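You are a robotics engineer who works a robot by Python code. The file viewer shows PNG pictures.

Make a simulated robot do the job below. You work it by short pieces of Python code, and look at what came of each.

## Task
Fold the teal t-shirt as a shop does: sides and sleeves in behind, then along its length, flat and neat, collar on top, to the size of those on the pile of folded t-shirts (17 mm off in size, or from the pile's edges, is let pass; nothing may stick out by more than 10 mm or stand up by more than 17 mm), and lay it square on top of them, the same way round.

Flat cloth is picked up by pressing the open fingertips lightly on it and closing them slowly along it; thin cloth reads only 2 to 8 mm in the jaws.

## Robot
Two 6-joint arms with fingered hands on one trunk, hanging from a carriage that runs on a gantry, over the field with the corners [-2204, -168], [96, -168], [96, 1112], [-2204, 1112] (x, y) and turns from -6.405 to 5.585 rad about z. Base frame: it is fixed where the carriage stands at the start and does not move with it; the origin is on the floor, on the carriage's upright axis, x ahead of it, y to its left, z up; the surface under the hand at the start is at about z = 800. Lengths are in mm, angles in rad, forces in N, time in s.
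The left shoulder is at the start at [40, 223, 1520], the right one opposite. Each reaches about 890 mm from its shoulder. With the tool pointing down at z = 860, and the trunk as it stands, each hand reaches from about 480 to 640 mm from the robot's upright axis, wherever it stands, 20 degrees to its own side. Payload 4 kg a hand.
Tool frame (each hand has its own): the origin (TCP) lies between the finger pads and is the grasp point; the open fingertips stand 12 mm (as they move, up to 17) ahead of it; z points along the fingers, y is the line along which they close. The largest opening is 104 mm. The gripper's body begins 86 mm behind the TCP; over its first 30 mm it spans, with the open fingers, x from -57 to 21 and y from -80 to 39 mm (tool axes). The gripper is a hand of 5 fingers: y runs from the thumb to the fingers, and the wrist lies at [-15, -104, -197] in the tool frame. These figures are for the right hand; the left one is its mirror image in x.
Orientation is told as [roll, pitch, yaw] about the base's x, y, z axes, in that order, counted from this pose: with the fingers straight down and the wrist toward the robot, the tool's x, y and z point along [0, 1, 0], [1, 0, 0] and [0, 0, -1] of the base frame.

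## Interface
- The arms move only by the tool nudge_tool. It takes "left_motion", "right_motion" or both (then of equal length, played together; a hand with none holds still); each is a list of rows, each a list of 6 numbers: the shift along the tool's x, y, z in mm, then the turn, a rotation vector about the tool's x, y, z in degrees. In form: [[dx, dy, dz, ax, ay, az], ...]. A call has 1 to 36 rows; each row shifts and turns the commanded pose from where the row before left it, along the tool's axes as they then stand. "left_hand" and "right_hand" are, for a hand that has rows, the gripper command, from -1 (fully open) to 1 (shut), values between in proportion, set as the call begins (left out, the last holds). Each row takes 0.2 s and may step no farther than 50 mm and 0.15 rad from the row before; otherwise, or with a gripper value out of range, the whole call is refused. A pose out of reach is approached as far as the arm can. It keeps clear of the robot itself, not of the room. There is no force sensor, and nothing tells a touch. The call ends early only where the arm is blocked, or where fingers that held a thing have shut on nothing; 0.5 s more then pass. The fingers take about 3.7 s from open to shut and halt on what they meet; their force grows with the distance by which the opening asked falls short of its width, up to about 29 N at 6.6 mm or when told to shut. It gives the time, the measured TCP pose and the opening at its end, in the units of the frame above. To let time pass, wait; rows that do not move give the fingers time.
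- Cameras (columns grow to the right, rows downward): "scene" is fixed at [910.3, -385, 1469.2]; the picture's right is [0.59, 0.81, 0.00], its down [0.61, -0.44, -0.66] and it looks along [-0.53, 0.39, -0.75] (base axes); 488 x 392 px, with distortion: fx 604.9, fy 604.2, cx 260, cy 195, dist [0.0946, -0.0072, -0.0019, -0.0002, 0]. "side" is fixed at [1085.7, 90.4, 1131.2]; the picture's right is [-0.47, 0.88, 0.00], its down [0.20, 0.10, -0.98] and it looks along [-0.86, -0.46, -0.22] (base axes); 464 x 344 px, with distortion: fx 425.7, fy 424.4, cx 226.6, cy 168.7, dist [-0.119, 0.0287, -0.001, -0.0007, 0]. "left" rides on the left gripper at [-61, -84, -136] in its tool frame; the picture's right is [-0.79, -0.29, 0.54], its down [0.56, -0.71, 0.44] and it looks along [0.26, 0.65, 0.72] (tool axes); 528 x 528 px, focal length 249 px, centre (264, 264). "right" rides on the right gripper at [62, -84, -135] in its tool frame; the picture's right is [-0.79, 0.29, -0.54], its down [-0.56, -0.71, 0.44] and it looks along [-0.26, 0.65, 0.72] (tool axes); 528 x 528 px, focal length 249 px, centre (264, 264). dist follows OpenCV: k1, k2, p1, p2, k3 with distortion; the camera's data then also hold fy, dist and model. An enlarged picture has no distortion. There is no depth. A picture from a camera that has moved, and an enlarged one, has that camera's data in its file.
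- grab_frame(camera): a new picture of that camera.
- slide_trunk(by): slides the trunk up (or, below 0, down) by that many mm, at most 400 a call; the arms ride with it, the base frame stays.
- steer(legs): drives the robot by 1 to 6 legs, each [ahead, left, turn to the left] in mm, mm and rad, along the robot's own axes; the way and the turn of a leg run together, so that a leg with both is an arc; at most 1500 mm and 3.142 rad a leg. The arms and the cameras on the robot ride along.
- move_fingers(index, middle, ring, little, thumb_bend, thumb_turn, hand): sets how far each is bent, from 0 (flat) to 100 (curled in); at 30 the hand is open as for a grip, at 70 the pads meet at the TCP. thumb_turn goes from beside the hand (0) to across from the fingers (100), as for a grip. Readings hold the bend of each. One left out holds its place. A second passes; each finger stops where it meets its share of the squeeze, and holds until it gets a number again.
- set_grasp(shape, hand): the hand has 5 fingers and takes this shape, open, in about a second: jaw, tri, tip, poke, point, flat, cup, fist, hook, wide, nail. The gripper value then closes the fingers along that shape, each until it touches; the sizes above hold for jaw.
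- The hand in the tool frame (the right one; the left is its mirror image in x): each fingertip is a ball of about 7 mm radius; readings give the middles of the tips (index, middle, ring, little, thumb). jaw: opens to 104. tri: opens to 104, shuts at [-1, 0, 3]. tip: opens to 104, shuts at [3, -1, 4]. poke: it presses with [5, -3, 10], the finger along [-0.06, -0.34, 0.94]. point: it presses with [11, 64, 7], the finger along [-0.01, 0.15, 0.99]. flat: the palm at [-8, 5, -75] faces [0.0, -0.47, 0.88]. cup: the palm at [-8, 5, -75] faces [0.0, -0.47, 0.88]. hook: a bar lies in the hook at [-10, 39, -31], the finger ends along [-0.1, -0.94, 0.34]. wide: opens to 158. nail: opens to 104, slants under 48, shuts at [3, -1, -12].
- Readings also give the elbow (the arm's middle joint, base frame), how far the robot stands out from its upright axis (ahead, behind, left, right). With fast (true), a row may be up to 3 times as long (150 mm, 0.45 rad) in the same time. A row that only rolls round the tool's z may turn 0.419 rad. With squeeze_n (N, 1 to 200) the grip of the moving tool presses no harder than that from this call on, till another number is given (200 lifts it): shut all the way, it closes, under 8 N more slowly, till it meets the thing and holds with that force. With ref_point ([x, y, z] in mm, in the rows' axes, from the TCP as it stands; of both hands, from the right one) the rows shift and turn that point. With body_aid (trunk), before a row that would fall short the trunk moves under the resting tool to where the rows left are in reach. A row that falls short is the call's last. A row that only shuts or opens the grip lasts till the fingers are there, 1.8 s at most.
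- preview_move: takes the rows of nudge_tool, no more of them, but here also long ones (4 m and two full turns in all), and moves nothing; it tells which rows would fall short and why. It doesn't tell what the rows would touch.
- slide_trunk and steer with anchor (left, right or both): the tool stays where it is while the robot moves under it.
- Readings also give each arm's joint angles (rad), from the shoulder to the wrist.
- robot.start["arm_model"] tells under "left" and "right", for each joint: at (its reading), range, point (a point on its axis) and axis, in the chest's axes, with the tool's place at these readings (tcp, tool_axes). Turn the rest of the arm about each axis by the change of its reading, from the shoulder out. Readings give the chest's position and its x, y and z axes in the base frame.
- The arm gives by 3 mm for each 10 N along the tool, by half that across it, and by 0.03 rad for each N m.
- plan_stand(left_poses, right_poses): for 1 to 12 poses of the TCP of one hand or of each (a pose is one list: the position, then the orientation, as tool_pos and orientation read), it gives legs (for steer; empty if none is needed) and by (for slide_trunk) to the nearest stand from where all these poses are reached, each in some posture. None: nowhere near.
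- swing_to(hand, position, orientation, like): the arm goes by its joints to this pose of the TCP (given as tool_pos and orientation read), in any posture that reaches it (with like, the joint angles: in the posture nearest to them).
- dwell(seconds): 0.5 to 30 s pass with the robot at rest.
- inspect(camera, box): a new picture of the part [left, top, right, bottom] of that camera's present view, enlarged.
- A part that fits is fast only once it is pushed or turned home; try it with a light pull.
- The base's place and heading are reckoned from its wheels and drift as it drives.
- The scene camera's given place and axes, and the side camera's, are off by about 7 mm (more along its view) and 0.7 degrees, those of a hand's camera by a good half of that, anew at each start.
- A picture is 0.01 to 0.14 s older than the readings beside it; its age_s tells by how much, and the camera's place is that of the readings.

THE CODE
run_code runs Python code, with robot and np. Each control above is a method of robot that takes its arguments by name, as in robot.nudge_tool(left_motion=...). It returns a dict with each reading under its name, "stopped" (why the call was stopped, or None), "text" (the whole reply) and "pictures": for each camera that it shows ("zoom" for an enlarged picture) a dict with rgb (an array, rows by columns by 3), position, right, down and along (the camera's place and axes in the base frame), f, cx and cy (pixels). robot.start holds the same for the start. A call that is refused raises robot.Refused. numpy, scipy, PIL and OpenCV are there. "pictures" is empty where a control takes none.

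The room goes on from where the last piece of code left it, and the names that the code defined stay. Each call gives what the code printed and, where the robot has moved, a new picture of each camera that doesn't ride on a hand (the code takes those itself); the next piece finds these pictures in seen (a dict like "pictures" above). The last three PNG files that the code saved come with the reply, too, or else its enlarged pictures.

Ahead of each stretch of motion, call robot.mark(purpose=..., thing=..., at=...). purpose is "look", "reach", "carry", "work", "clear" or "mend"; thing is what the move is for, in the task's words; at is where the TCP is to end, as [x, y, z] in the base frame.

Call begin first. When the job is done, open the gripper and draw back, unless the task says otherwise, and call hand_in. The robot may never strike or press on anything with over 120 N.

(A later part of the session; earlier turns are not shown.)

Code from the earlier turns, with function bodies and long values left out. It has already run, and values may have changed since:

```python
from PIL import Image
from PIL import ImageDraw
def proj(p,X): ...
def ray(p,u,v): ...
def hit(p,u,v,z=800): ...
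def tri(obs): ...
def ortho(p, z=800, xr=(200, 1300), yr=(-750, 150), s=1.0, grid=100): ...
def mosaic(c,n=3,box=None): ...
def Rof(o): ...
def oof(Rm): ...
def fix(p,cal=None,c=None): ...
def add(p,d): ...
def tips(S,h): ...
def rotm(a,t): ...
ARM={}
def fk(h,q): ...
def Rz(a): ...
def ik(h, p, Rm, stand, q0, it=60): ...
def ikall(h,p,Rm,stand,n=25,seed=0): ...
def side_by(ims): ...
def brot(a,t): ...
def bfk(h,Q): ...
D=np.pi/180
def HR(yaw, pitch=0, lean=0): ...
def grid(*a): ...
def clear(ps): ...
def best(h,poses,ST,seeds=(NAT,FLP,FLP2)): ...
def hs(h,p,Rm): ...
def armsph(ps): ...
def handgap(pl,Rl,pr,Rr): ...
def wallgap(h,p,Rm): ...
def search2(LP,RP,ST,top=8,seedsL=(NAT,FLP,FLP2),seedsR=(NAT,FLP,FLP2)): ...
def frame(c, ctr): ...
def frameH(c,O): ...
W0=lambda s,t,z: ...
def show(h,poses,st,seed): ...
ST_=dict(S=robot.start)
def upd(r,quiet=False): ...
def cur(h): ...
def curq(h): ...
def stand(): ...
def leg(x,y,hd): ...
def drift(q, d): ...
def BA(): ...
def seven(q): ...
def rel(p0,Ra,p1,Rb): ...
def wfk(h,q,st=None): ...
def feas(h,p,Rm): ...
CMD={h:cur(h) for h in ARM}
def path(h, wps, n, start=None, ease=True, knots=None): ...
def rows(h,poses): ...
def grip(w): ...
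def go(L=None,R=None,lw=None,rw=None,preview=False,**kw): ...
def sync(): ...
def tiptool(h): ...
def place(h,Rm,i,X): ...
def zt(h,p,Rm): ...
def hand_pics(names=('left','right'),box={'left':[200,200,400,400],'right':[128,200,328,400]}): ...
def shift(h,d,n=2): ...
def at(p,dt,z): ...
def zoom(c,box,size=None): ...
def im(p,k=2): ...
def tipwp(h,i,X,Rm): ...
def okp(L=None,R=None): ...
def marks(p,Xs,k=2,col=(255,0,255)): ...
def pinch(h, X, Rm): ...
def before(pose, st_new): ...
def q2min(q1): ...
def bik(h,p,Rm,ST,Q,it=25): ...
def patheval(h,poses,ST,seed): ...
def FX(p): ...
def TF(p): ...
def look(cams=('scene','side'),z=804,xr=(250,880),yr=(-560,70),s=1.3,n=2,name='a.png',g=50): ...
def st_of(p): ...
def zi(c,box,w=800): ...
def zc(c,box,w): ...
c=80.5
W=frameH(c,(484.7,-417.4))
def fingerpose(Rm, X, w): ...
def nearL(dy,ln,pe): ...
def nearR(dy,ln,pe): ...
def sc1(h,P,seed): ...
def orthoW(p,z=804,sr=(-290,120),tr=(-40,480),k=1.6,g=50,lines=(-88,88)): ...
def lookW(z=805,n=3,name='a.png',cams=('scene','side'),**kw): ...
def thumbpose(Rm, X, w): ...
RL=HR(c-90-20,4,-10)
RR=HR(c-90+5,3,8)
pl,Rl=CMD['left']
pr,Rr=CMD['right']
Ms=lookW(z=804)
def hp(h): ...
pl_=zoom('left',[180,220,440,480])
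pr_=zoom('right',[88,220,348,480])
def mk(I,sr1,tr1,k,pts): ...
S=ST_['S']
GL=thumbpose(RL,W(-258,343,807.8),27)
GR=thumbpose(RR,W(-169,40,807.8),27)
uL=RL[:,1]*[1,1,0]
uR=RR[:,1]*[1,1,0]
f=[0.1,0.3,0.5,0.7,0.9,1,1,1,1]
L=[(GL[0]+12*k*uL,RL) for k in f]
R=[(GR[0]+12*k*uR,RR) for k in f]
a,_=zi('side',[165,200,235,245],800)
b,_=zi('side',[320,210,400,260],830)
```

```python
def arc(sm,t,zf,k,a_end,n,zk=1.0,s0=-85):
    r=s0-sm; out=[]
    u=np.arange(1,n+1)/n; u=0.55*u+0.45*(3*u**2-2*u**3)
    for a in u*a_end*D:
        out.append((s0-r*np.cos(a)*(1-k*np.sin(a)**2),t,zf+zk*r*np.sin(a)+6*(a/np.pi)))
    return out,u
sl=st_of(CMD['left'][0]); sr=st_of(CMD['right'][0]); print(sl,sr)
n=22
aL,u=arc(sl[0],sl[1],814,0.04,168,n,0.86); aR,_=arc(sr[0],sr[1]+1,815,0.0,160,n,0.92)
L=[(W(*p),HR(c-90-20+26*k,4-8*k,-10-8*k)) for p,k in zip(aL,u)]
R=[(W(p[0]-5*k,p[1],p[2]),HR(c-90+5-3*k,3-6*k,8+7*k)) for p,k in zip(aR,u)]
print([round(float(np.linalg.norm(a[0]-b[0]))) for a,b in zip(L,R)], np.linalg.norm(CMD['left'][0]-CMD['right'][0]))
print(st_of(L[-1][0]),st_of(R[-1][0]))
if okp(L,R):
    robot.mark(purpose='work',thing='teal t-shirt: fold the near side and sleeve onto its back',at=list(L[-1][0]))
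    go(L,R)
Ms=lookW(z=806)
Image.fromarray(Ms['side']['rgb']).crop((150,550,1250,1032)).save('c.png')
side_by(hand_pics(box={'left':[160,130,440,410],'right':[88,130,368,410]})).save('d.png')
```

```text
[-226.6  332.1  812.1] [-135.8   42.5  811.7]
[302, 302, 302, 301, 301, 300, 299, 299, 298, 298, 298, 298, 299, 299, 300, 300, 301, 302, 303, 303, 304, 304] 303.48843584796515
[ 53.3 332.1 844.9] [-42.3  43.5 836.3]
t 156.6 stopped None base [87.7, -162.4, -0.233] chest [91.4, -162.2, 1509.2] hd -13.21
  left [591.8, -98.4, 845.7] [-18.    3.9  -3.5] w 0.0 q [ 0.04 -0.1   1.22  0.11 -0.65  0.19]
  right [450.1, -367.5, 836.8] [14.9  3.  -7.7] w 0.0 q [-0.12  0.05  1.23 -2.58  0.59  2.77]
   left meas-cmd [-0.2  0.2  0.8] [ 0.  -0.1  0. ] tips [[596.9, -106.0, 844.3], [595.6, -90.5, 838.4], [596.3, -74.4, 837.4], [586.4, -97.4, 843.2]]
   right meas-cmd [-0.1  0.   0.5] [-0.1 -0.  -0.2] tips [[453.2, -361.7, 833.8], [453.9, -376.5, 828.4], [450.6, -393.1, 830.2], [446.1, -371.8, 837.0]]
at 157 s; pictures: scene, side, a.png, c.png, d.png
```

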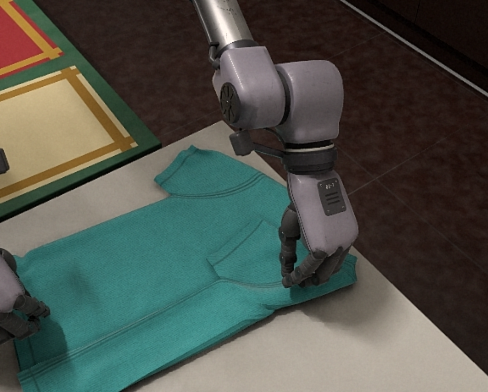

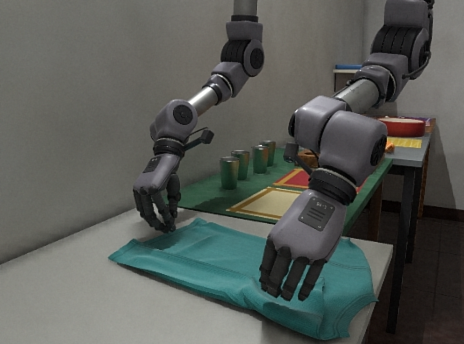

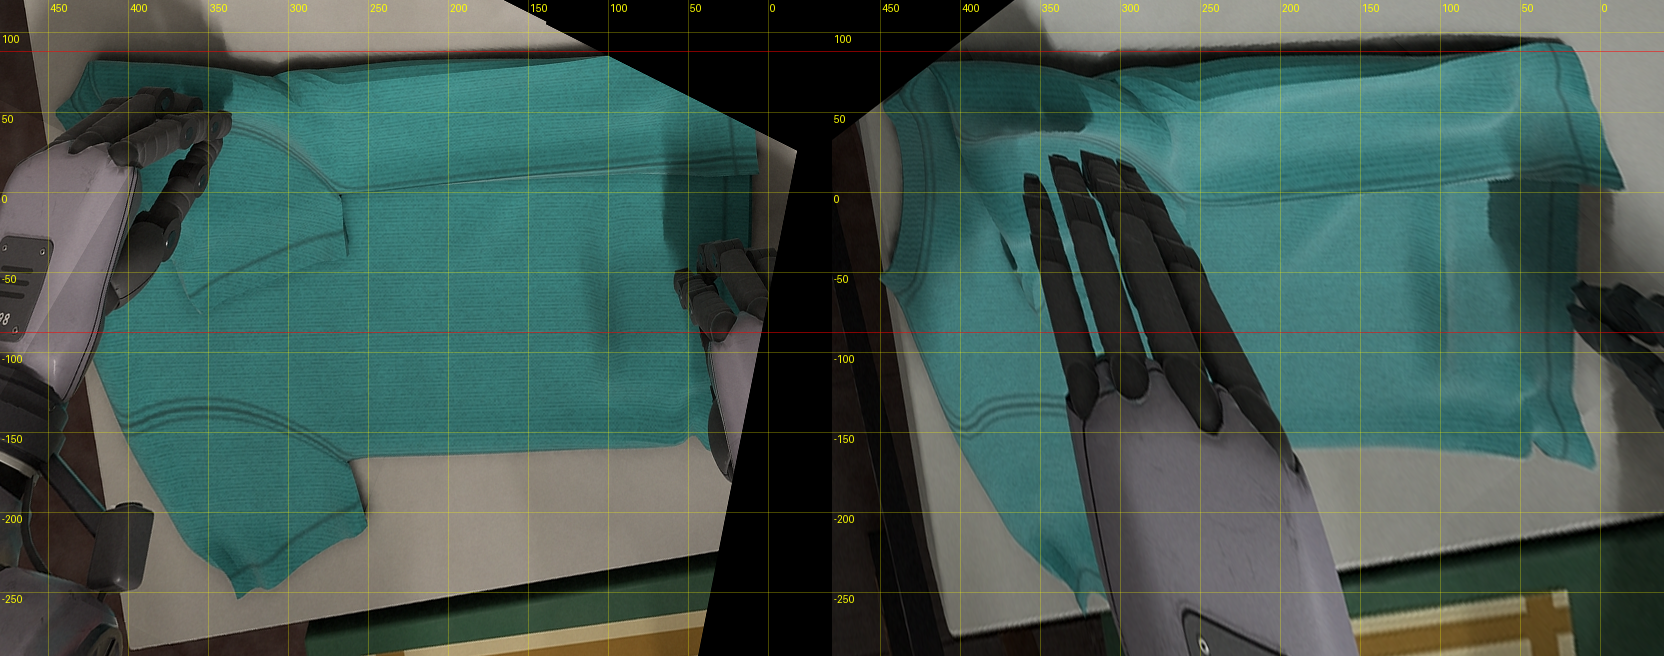

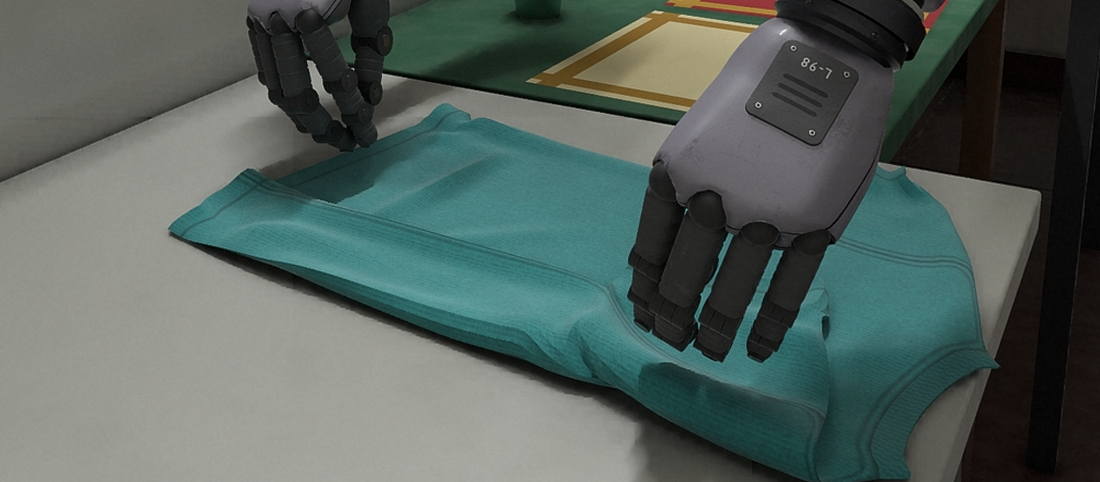

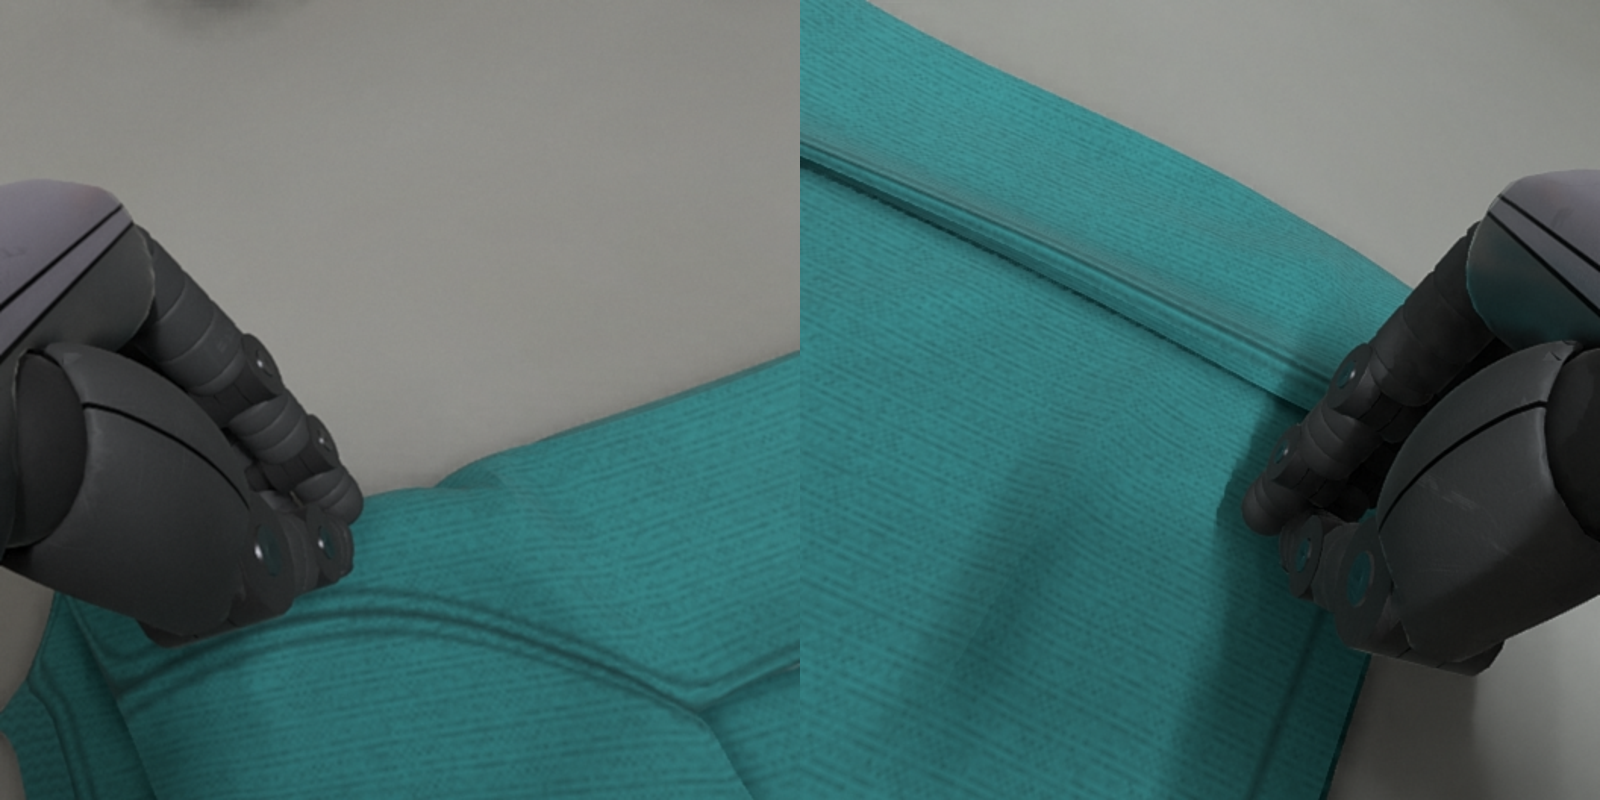

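```python
RL=HR(c-90-24,2,-7); RR=HR(c-90+6,1.5,5)
GL=thumbpose(RL,W(-244,336,808),38); GR=thumbpose(RR,W(-170,45,808),34)
pl,Rl=CMD['left']; pr,Rr=CMD['right']
L=path('left',[((pl+GL[0])/2+[0,0,35],HR(c-90-15,0,-13)),(GL[0]+[0,0,30],RL)],13)
R=path('right',[((pr+GR[0])/2+[0,0,28],HR(c-90+5,0,10)),(GR[0]+[0,0,32],RR)],13)
if okp(L+[GL],R+[GR]):
    robot.mark(purpose='mend',thing='teal t-shirt: pinch the near sleeve and hem corner again',at=list(GL[0]))
    go(L,R,lw=38,rw=34)
side_by(hand_pics(box={'left':[180,220,420,460],'right':[108,220,348,460]})).save('d.png')
pl_=zoom('left',[180,220,440,480]); pr_=zoom('right',[88,220,348,480])
a=orthoW(TF(pl_),804,(-290,-170),(270,390),6,10); b=orthoW(TF(pr_),804,(-200,-80),(-10,110),6,10)
S=ST_['S']
mk(a,-170,390,6,[st_of(p)[:2] for p in tips(S,'left')[[0,1,2,4]]]); mk(b,-80,110,6,[st_of(p)[:2] for p in tips(S,'right')[[0,1,2,4]]])
side_by([a,b]).save('a.png')
a,_=zi('side',[165,200,235,245],800); b,_=zi('scene',[0,220,90,290],660); side_by([a,b]).save('b.png')
```

```text
t 159.5 stopped None base [87.7, -162.4, -0.233] chest [91.3, -162.1, 1509.2] hd -13.21
  left [321.6, -60.7, 842.7] [ -6.9  -2.2 -33.2] w 38.7 q [-0.65 -0.16  1.8   0.47 -0.61 -0.76]
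  right [348.7, -346.4, 843.9] [ 5.2 -1.4 -3.7] w 34.6 q [-0.44  0.01  1.53 -2.72  0.46  2.7 ]
   left meas-cmd [-0.5 -0.4  1. ] [-0.  -0.2  0.3] tips [[338.8, -81.7, 842.0], [348.4, -67.3, 837.8], [357.8, -52.4, 839.3], [299.0, -46.7, 838.2]]
   right meas-cmd [-0.6  0.3  0.5] [ 0.2  0.1 -0.2] tips [[373.1, -339.5, 841.4], [372.1, -357.0, 840.1], [371.5, -375.4, 841.4], [323.6, -345.2, 840.1]]
at 160 s; pictures: scene, side, d.png, a.png, b.png
```

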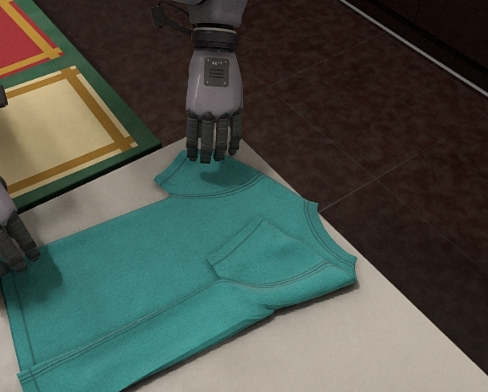

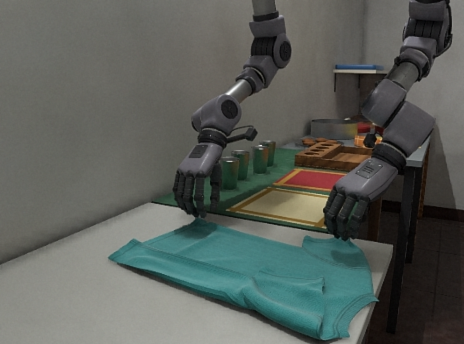

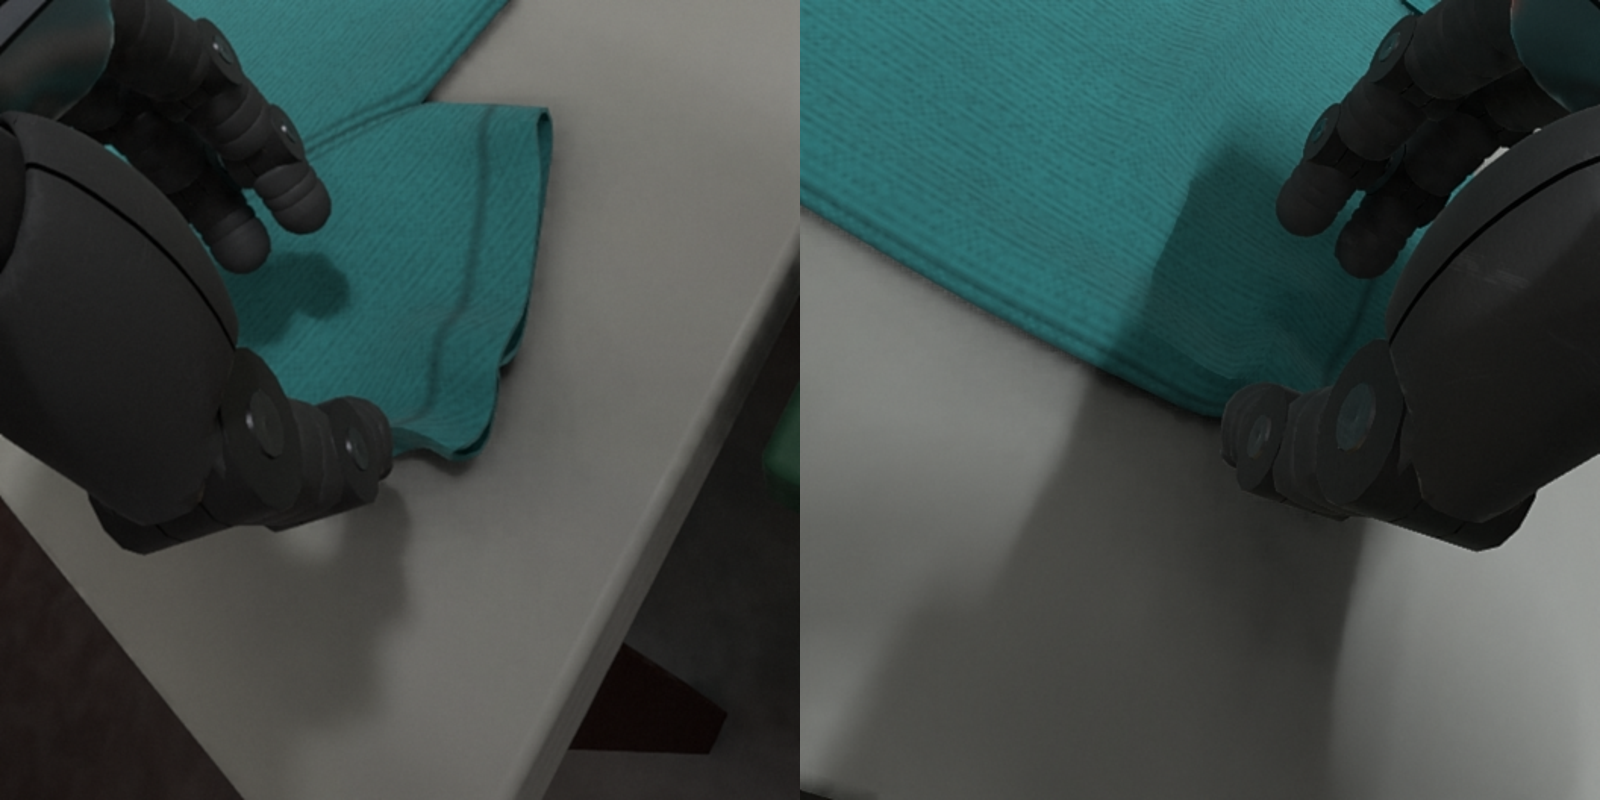

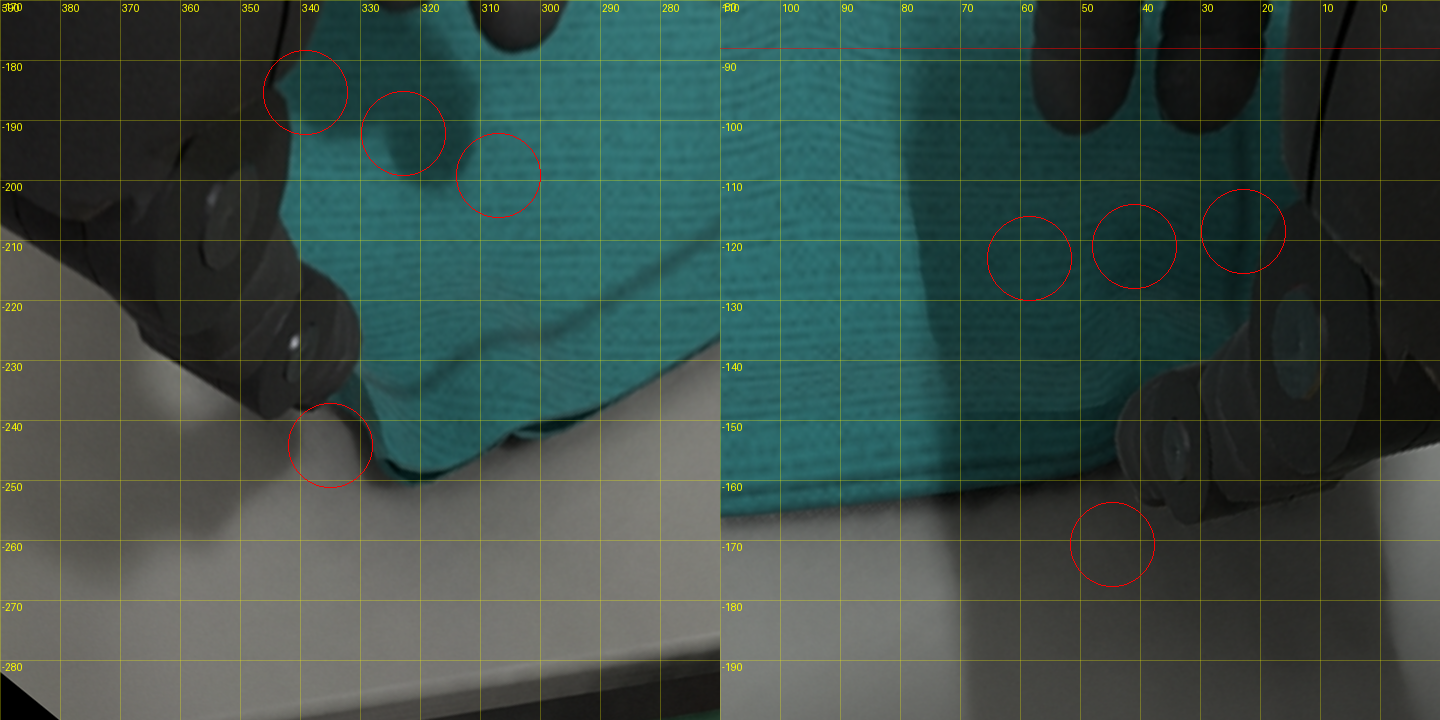

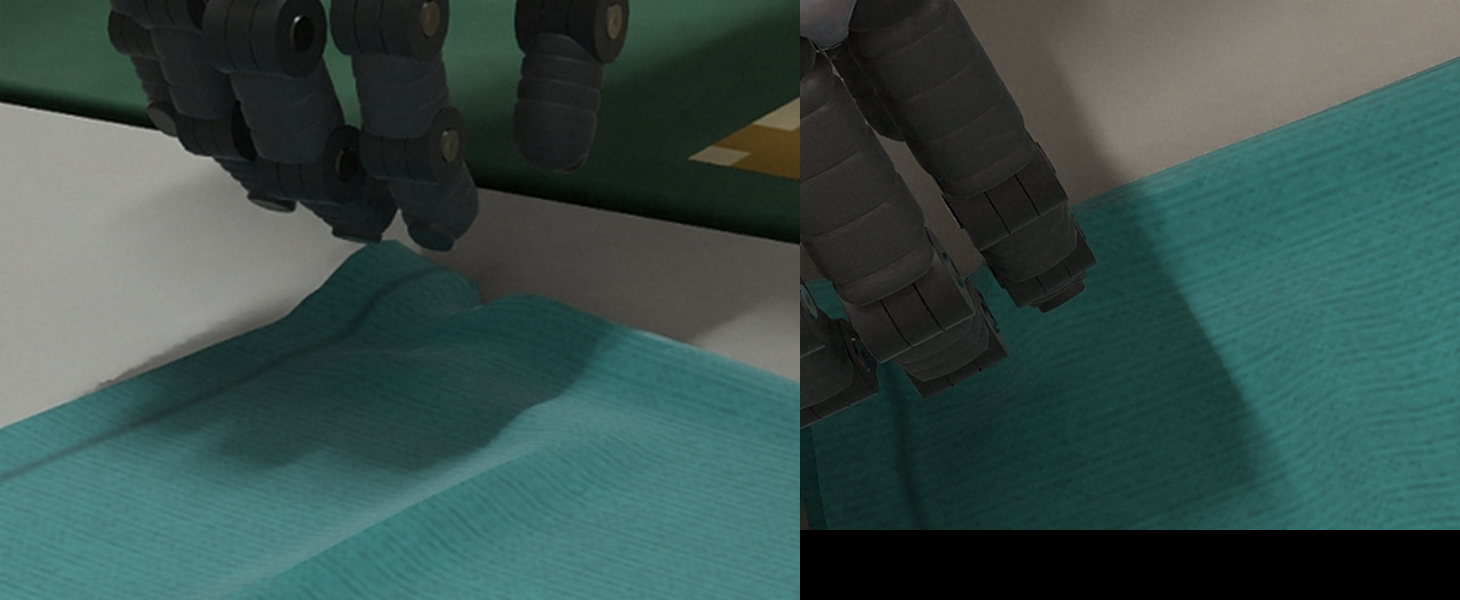

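```python
RL=HR(c-90-24,1.5,-5); RR=HR(c-90+6,1.0,3)
GL=thumbpose(RL,W(-233,331,808.3),38); GR=thumbpose(RR,W(-156,57,808.3),34)
L=path('left',[(GL[0]+[1,0,14],RL),GL],6); R=path('right',[(GR[0]+[-1,-1,14],RR),GR],6)
if okp(L,R):
    go(L,R)
    uL=RL[:,1]*[1,1,0]; uR=RR[:,1]*[1,1,0]
    L=[(GL[0]+min(2.5*i,16)*uL,RL) for i in range(1,11)]; R=[(GR[0]+min(2.5*i,14)*uR,RR) for i in range(1,11)]
    go(L,R,lw=0,rw=0)
    L=shift('left',W(3,0,24)-W(0,0,0),4); R=shift('right',W(3,0,12)-W(0,0,0),4)
    go(L,R)
def gapinfo():
    for h in ARM:
        T=tiptool(h); print(h,'thumb-index %.1f thumb-middle %.1f'%(np.linalg.norm(T[4]-T[0]),np.linalg.norm(T[4]-T[1])),ST_['S'][h+'_grip_width'])
gapinfo()
side_by(hand_pics(box={'left':[190,220,410,440],'right':[118,220,338,440]})).save('d.png')
a,_=zi('side',[165,195,245,250],800); b,_=zi('side',[300,200,400,270],790); side_by([a,b]).save('a.png')
```

```text
t 161.2 stopped None base [87.7, -162.4, -0.233] chest [91.5, -162.1, 1509.5] hd -13.21
  left [332.4, -67.9, 813.4] [ -5.2  -1.3 -33.2] w 39.0 q [-0.58 -0.17  1.66  0.43 -0.54 -0.77]
  right [366.4, -337.0, 814.0] [ 3.1 -1.3 -3.7] w 34.9 q [-0.36 -0.03  1.37 -2.79  0.38  2.69]
   left meas-cmd [ 0.3 -0.8  1.6] [-0.1  0.3  0.3] tips [[349.7, -88.9, 812.0], [359.2, -74.3, 808.4], [368.6, -59.4, 810.4], [309.8, -53.8, 809.3]]
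   right meas-cmd [1.3 0.1 2.5] [ 0.1 -0.3 -0.2] tips [[390.8, -330.2, 811.2], [388.9, -348.5, 810.3], [389.2, -366.1, 812.5], [341.3, -335.9, 810.3]]
t 163.7 stopped None base [87.7, -162.4, -0.233] chest [91.6, -162.2, 1509.3] hd -13.21
  left [345.7, -76.7, 813.8] [ -5.2  -1.4 -33.1] w 0.0 q [-0.54 -0.19  1.64  0.39 -0.56 -0.74]
  right [381.0, -337.6, 814.6] [ 3.2 -1.3 -3.8] w 0.0 q [-0.33 -0.04  1.36 -2.81  0.4   2.71]
   left meas-cmd [ 0.3 -0.7  2. ] [-0.1  0.2  0.4] tips [[344.2, -83.9, 810.7], [352.6, -70.0, 808.7], [360.1, -54.7, 812.2], [337.7, -70.3, 809.0]]
   right meas-cmd [1.9 0.4 3.1] [ 0.2 -0.3 -0.3] tips [[385.1, -331.4, 811.8], [384.4, -347.0, 809.3], [379.1, -363.7, 813.3], [370.9, -338.3, 810.5]]
t 164.8 stopped None base [87.7, -162.4, -0.233] chest [91.4, -162.1, 1509.2] hd -13.21
  left [346.9, -77.2, 827.2] [ -5.2  -1.3 -33.2] w 0.0 q [-0.56 -0.2   1.7   0.37 -0.59 -0.73]
  right [381.3, -338.2, 822.0] [ 3.2 -1.1 -3.7] w 0.0 q [-0.34 -0.04  1.4  -2.83  0.43  2.73]
   left meas-cmd [-1.5 -0.7 -8.6] [-0.1  0.3  0.3] tips [[345.4, -84.4, 824.1], [353.8, -70.5, 822.1], [361.3, -55.2, 825.6], [338.9, -70.8, 822.5]]
   right meas-cmd [-0.8  0.3 -1.5] [ 0.2 -0.1 -0.2] tips [[385.4, -332.0, 819.2], [386.1, -348.1, 816.5], [379.4, -364.3, 820.7], [373.2, -339.2, 818.3]]
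left thumb-index 15.1 thumb-middle 14.9 0.0
right thumb-index 14.2 thumb-middle 15.8 0.0
at 165 s; pictures: scene, side, d.png, a.png
```

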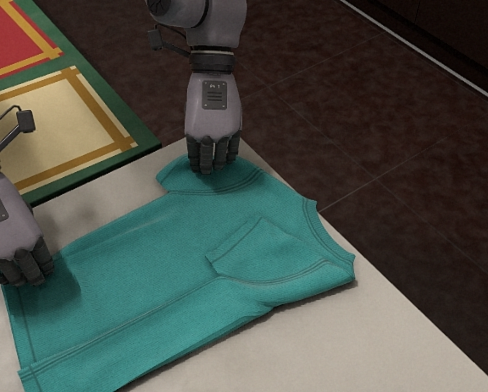

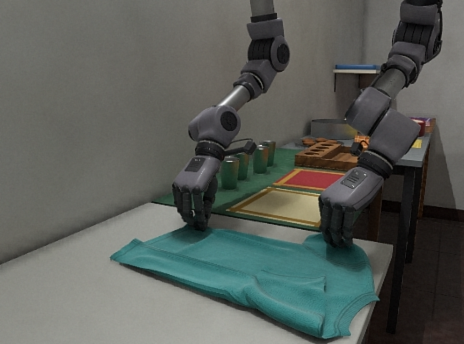

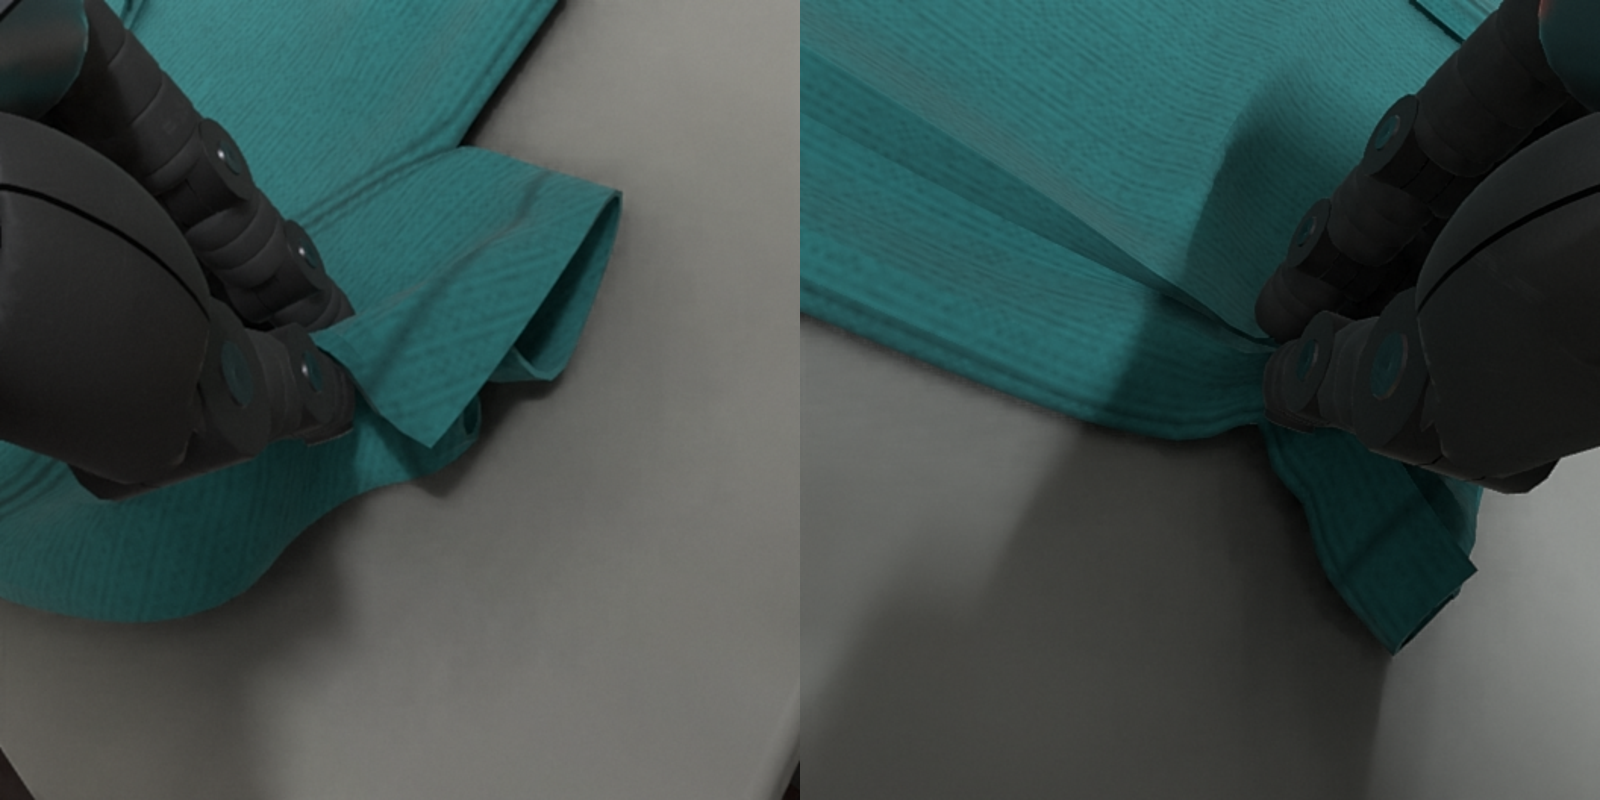

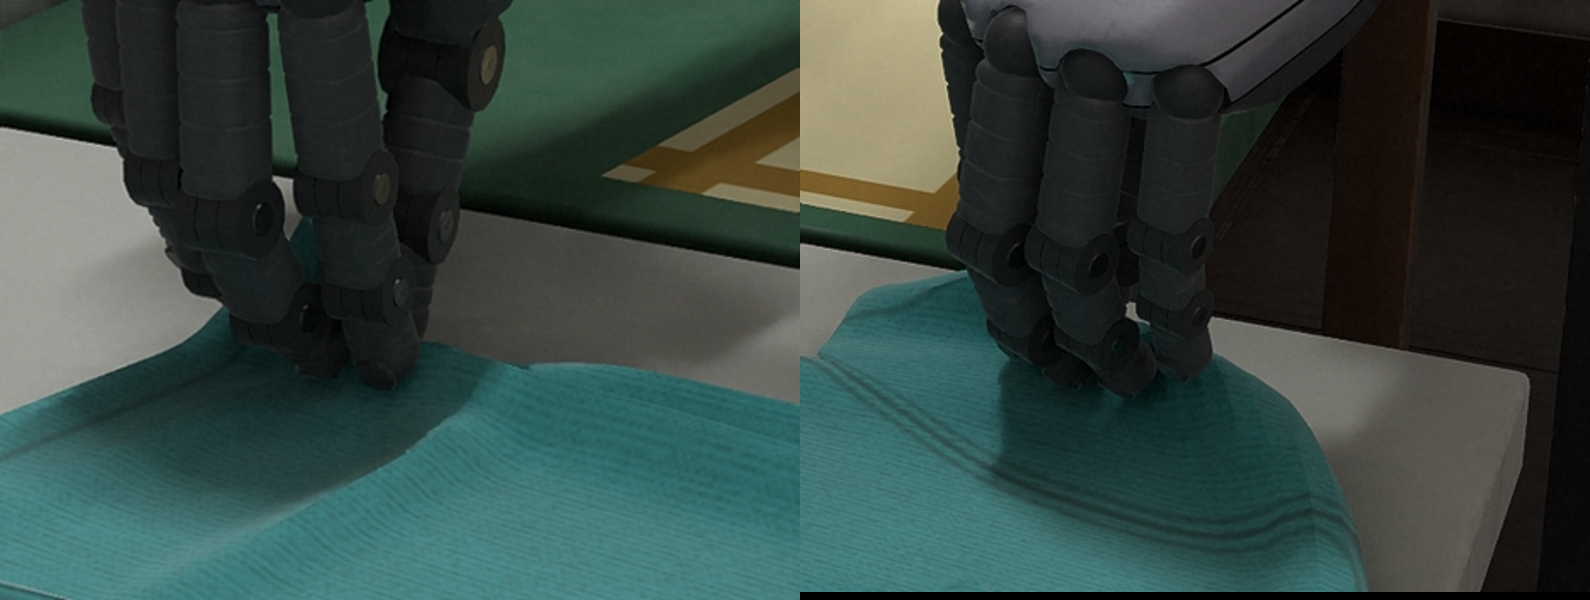

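```python
print(ST_['S']['text'][:900])
print([ (st_of(p[0])) for p in L],[st_of(p[0]) for p in R], st_of(cur('left')[0]),st_of(cur('right')[0]))
Ms=lookW(z=805)
```

```text
time_s: 164.8
left_tool_pos: [346.9, -77.2, 827.2]
left_orientation: [-0.091, -0.023, -0.579]
left_grip_width: 0.0
left_shape: jaw
left_bend: [70.0, 71.0, 72.0, 72.0, 70.0, 100.0]
left_fingertips: [[-6.5, 2.6, 3.8], [9.8, 2.0, 4.3], [26.3, 0.0, -0.8], [42.4, 0.3, -11.7], [1.4, -10.3, 4.4]]
left_joint angles: [-0.56, -0.201, 0.0, 1.696, 0.368, -0.593, -0.728]
left_elbow: [16.0, 14.0, 1207.0]
left hand out of reach, approached as far as the arm can: row 3 (row 3: the arm would meet the robot's body; short by 4.0 mm and 0.0 rad)
right_tool_pos: [381.3, -338.2, 822.0]
right_orientation: [0.056, -0.019, -0.065]
right_grip_width: 0.0
right_shape: jaw
right_bend: [70.0, 70.0, 72.0, 72.0, 70.0, 100.0]
right_fingertips: [[6.3, 3.6, 3.2], [-9.9, 5.3, 5.1], [-26.2, -0.2, -0.2], [-42.7, 2.4, -12.5], [-1.7, -8.1, 3.5]]
right_joint angles: [-0.337, -0.037, 0.0, 1.396, -2.834, 0.429, 2.731]
right_elbow
[array([-193.1,  313.8,  816.8]), array([-192.2,  313.8,  823.8]), array([-191.3,  313.8,  830.8]), array([-190.7,  313.8,  835.8])] [array([-116.6,   60.9,  814. ]), array([-115.8,   60.9,  817.5]), array([-114.9,   60.9,  821. ]), array([-114.3,   60.9,  823.5])] [-192.1  312.8  827.2] [-115.1   61.   822. ]
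at 165 s; pictures: a.png
```

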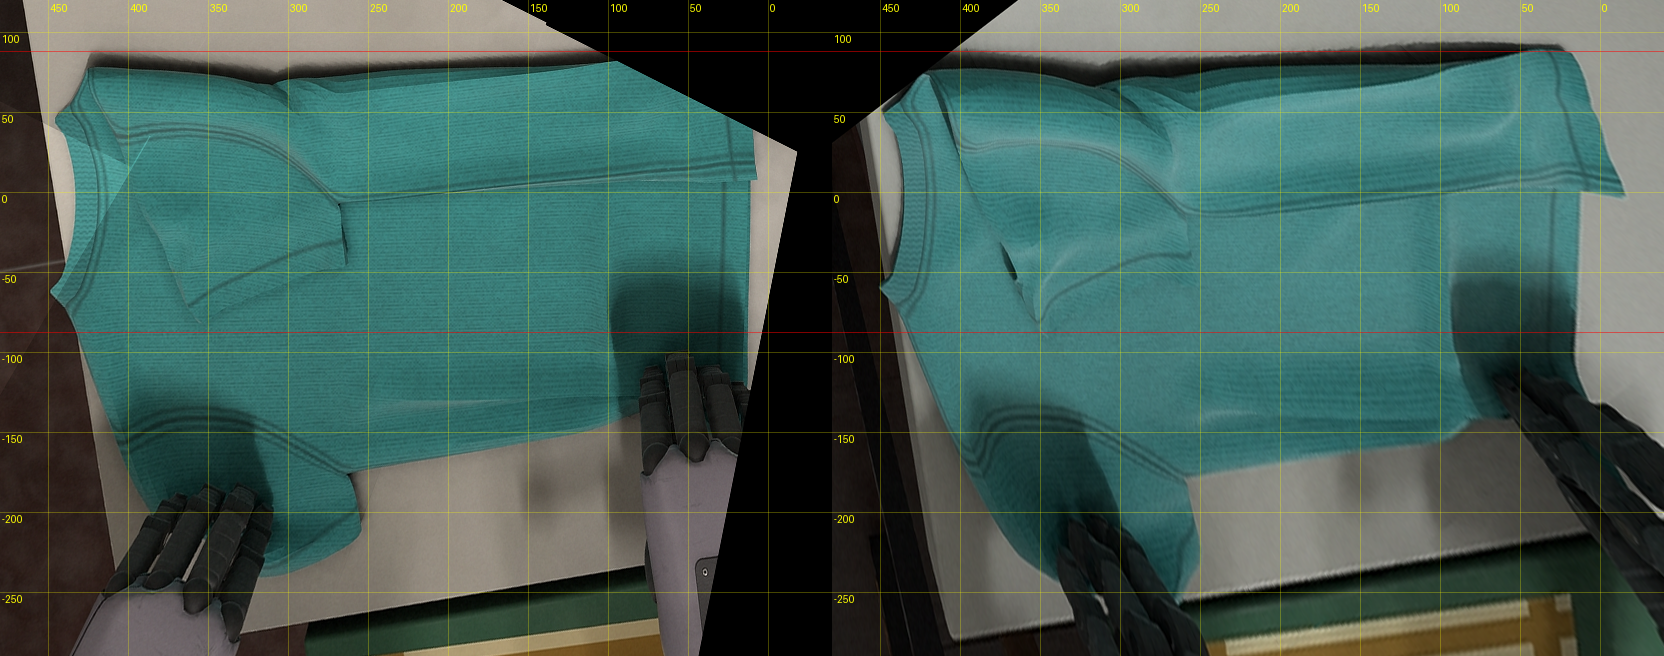

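```python
O=W(-4,0,0); c=80.9; W=frameH(c,O[:2]); sync()
sl=st_of(CMD['left'][0]); sr=st_of(CMD['right'][0]); print(sl,sr)
n=20; u=np.arange(1,n+1)/n; u=0.55*u+0.45*(3*u**2-2*u**3)
L=[];R=[]
for k in u:
    a=(8+k*(166-8))*D; r=(-85-sl[0])/np.cos(8*D)
    L.append((W(-85-r*np.cos(a),sl[1],815+0.9*r*np.sin(a)+8*k),HR(c-90-24+28*k,1.5-4*k,-5-13*min(1,k*2.2))))
    b=(15+k*(155-15))*D; r2=(-85-sr[0])/np.cos(15*D)
    R.append((W(-85-r2*np.cos(b)+2*k,sr[1]+k,815+1.0*r2*np.sin(b)+4*k),HR(c-90+6-3*k,1-3*k,3+11*k)))
print([round(float(np.linalg.norm(a[0]-b[0]))) for a,b in zip(L,R)], np.linalg.norm(CMD['left'][0]-CMD['right'][0]))
print(st_of(L[-1][0]),st_of(R[-1][0]))
if okp(L,R):
    robot.mark(purpose='work',thing='teal t-shirt: fold the near side and sleeve onto its back',at=list(L[-1][0]))
    go(L,R); gapinfo()
    Ms=lookW(z=806)
    Image.fromarray(Ms['side']['rgb']).crop((150,550,1250,1032)).save('c.png')
    side_by(hand_pics(box={'left':[160,160,500,500],'right':[28,160,368,500]})).save('d.png')
```

```text
[-185.9  314.1  827.2] [-110.6   61.8  822. ]
[263, 263, 263, 263, 262, 262, 261, 261, 261, 261, 261, 261, 261, 261, 261, 262, 262, 262, 262, 262] 263.3085642359549
[ 13.9 314.1 845.2] [-59.   62.8 830.2]
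left hand would fall short: row 1, 2, 3, 4, 5, 6, 7, 8, 10, 11, 12, 13, 14, 15 (row 1: the arm would meet the robot's body; short by 7.0 mm and 0.017 rad; another posture of the arm reaches the last pose; with body_aid the robot looks for a place from which the rows are in reach)
left fingertips at the last pose, as now bent (base frame): [[546.0, -116.0, 844.0], [547.0, -101.0, 839.0], [546.0, -84.0, 838.0], [549.0, -65.0, 844.0], [534.0, -108.0, 842.0]]
right fingertips at the last pose, as now bent (base frame): [[437.0, -339.0, 827.0], [436.0, -354.0, 822.0], [430.0, -370.0, 824.0], [430.0, -390.0, 831.0], [424.0, -345.0, 827.0]]
at 165 s; pictures: scene, side
```

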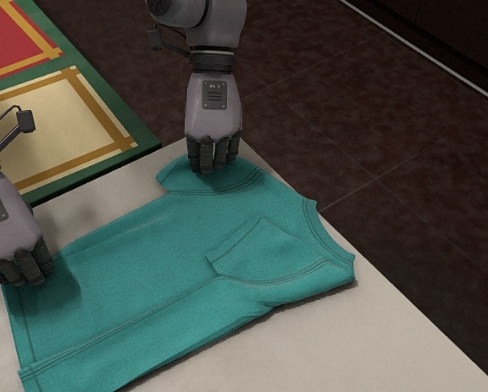

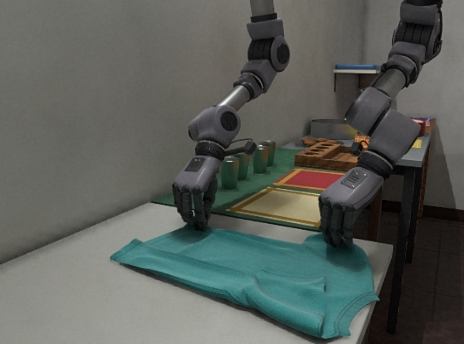

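```python
def mkL(ln,dye):
    L=[]
    for i,k in enumerate(u):
        a=(8+k*(166-8))*D; r=(-85-sl[0])/np.cos(8*D)
        ky=np.clip((k-0.45)/0.55,0,1); ky=ky*ky*(3-2*ky)
        L.append((W(-85-r*np.cos(a),sl[1],815+0.9*r*np.sin(a)+8*k),HR(c-90-24-4*min(1,(i+1)/3)*(1-ky)+(24+dye)*ky,1.5-4*k,-5+(ln+5)*min(1,(i+1)/4))))
    return L
L=mkL(-19,2)
e=patheval('left',L,np.array([stand()]),curq('left')); print(e['Q'][:,0,1].round(2),e['marg'])
if okp(L,R):
    robot.mark(purpose='work',thing='teal t-shirt: fold the near side and sleeve onto its back',at=list(L[-1][0]))
    go(L,R); gapinfo()
    Ms=lookW(z=806)
    Image.fromarray(Ms['side']['rgb']).crop((150,550,1250,1032)).save('c.png')
    side_by(hand_pics(box={'left':[160,160,500,500],'right':[28,160,368,500]})).save('d.png')
```

```text
[-0.16 -0.12 -0.08 -0.05 -0.05 -0.05 -0.05 -0.05 -0.05 -0.05 -0.06 -0.07 -0.09 -0.1  -0.12 -0.13 -0.14 -0.14 -0.14 -0.14] [0.054]
t 169.3 stopped None base [87.7, -162.4, -0.233] chest [91.5, -162.2, 1509.3] hd -13.21
  left [544.8, -109.4, 845.7] [-18.9   2.2  -7.3] w 0.0 q [-0.09 -0.14  1.36  0.16 -0.64  0.06]
  right [432.5, -344.8, 829.8] [13.8  2.3 -6. ] w 0.0 q [-0.17  0.01  1.26 -2.61  0.55  2.72]
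   left meas-cmd [ 0.7 -0.6  0.5] [ 0.1 -0.3 -0.2] tips [[546.4, -117.0, 844.1], [548.5, -101.6, 838.2], [547.7, -84.4, 837.9], [535.1, -107.9, 841.4]]
   right meas-cmd [ 0.1  0.6 -0.4] [-0.2  0.3  0.1] tips [[436.7, -338.3, 828.1], [436.6, -353.7, 822.3], [429.4, -370.1, 823.8], [424.9, -344.9, 826.3]]
left thumb-index 14.8 thumb-middle 15.1 0.0
right thumb-index 13.7 thumb-middle 15.1 0.0
at 174 s; pictures: scene, side, a.png, c.png, d.png
```

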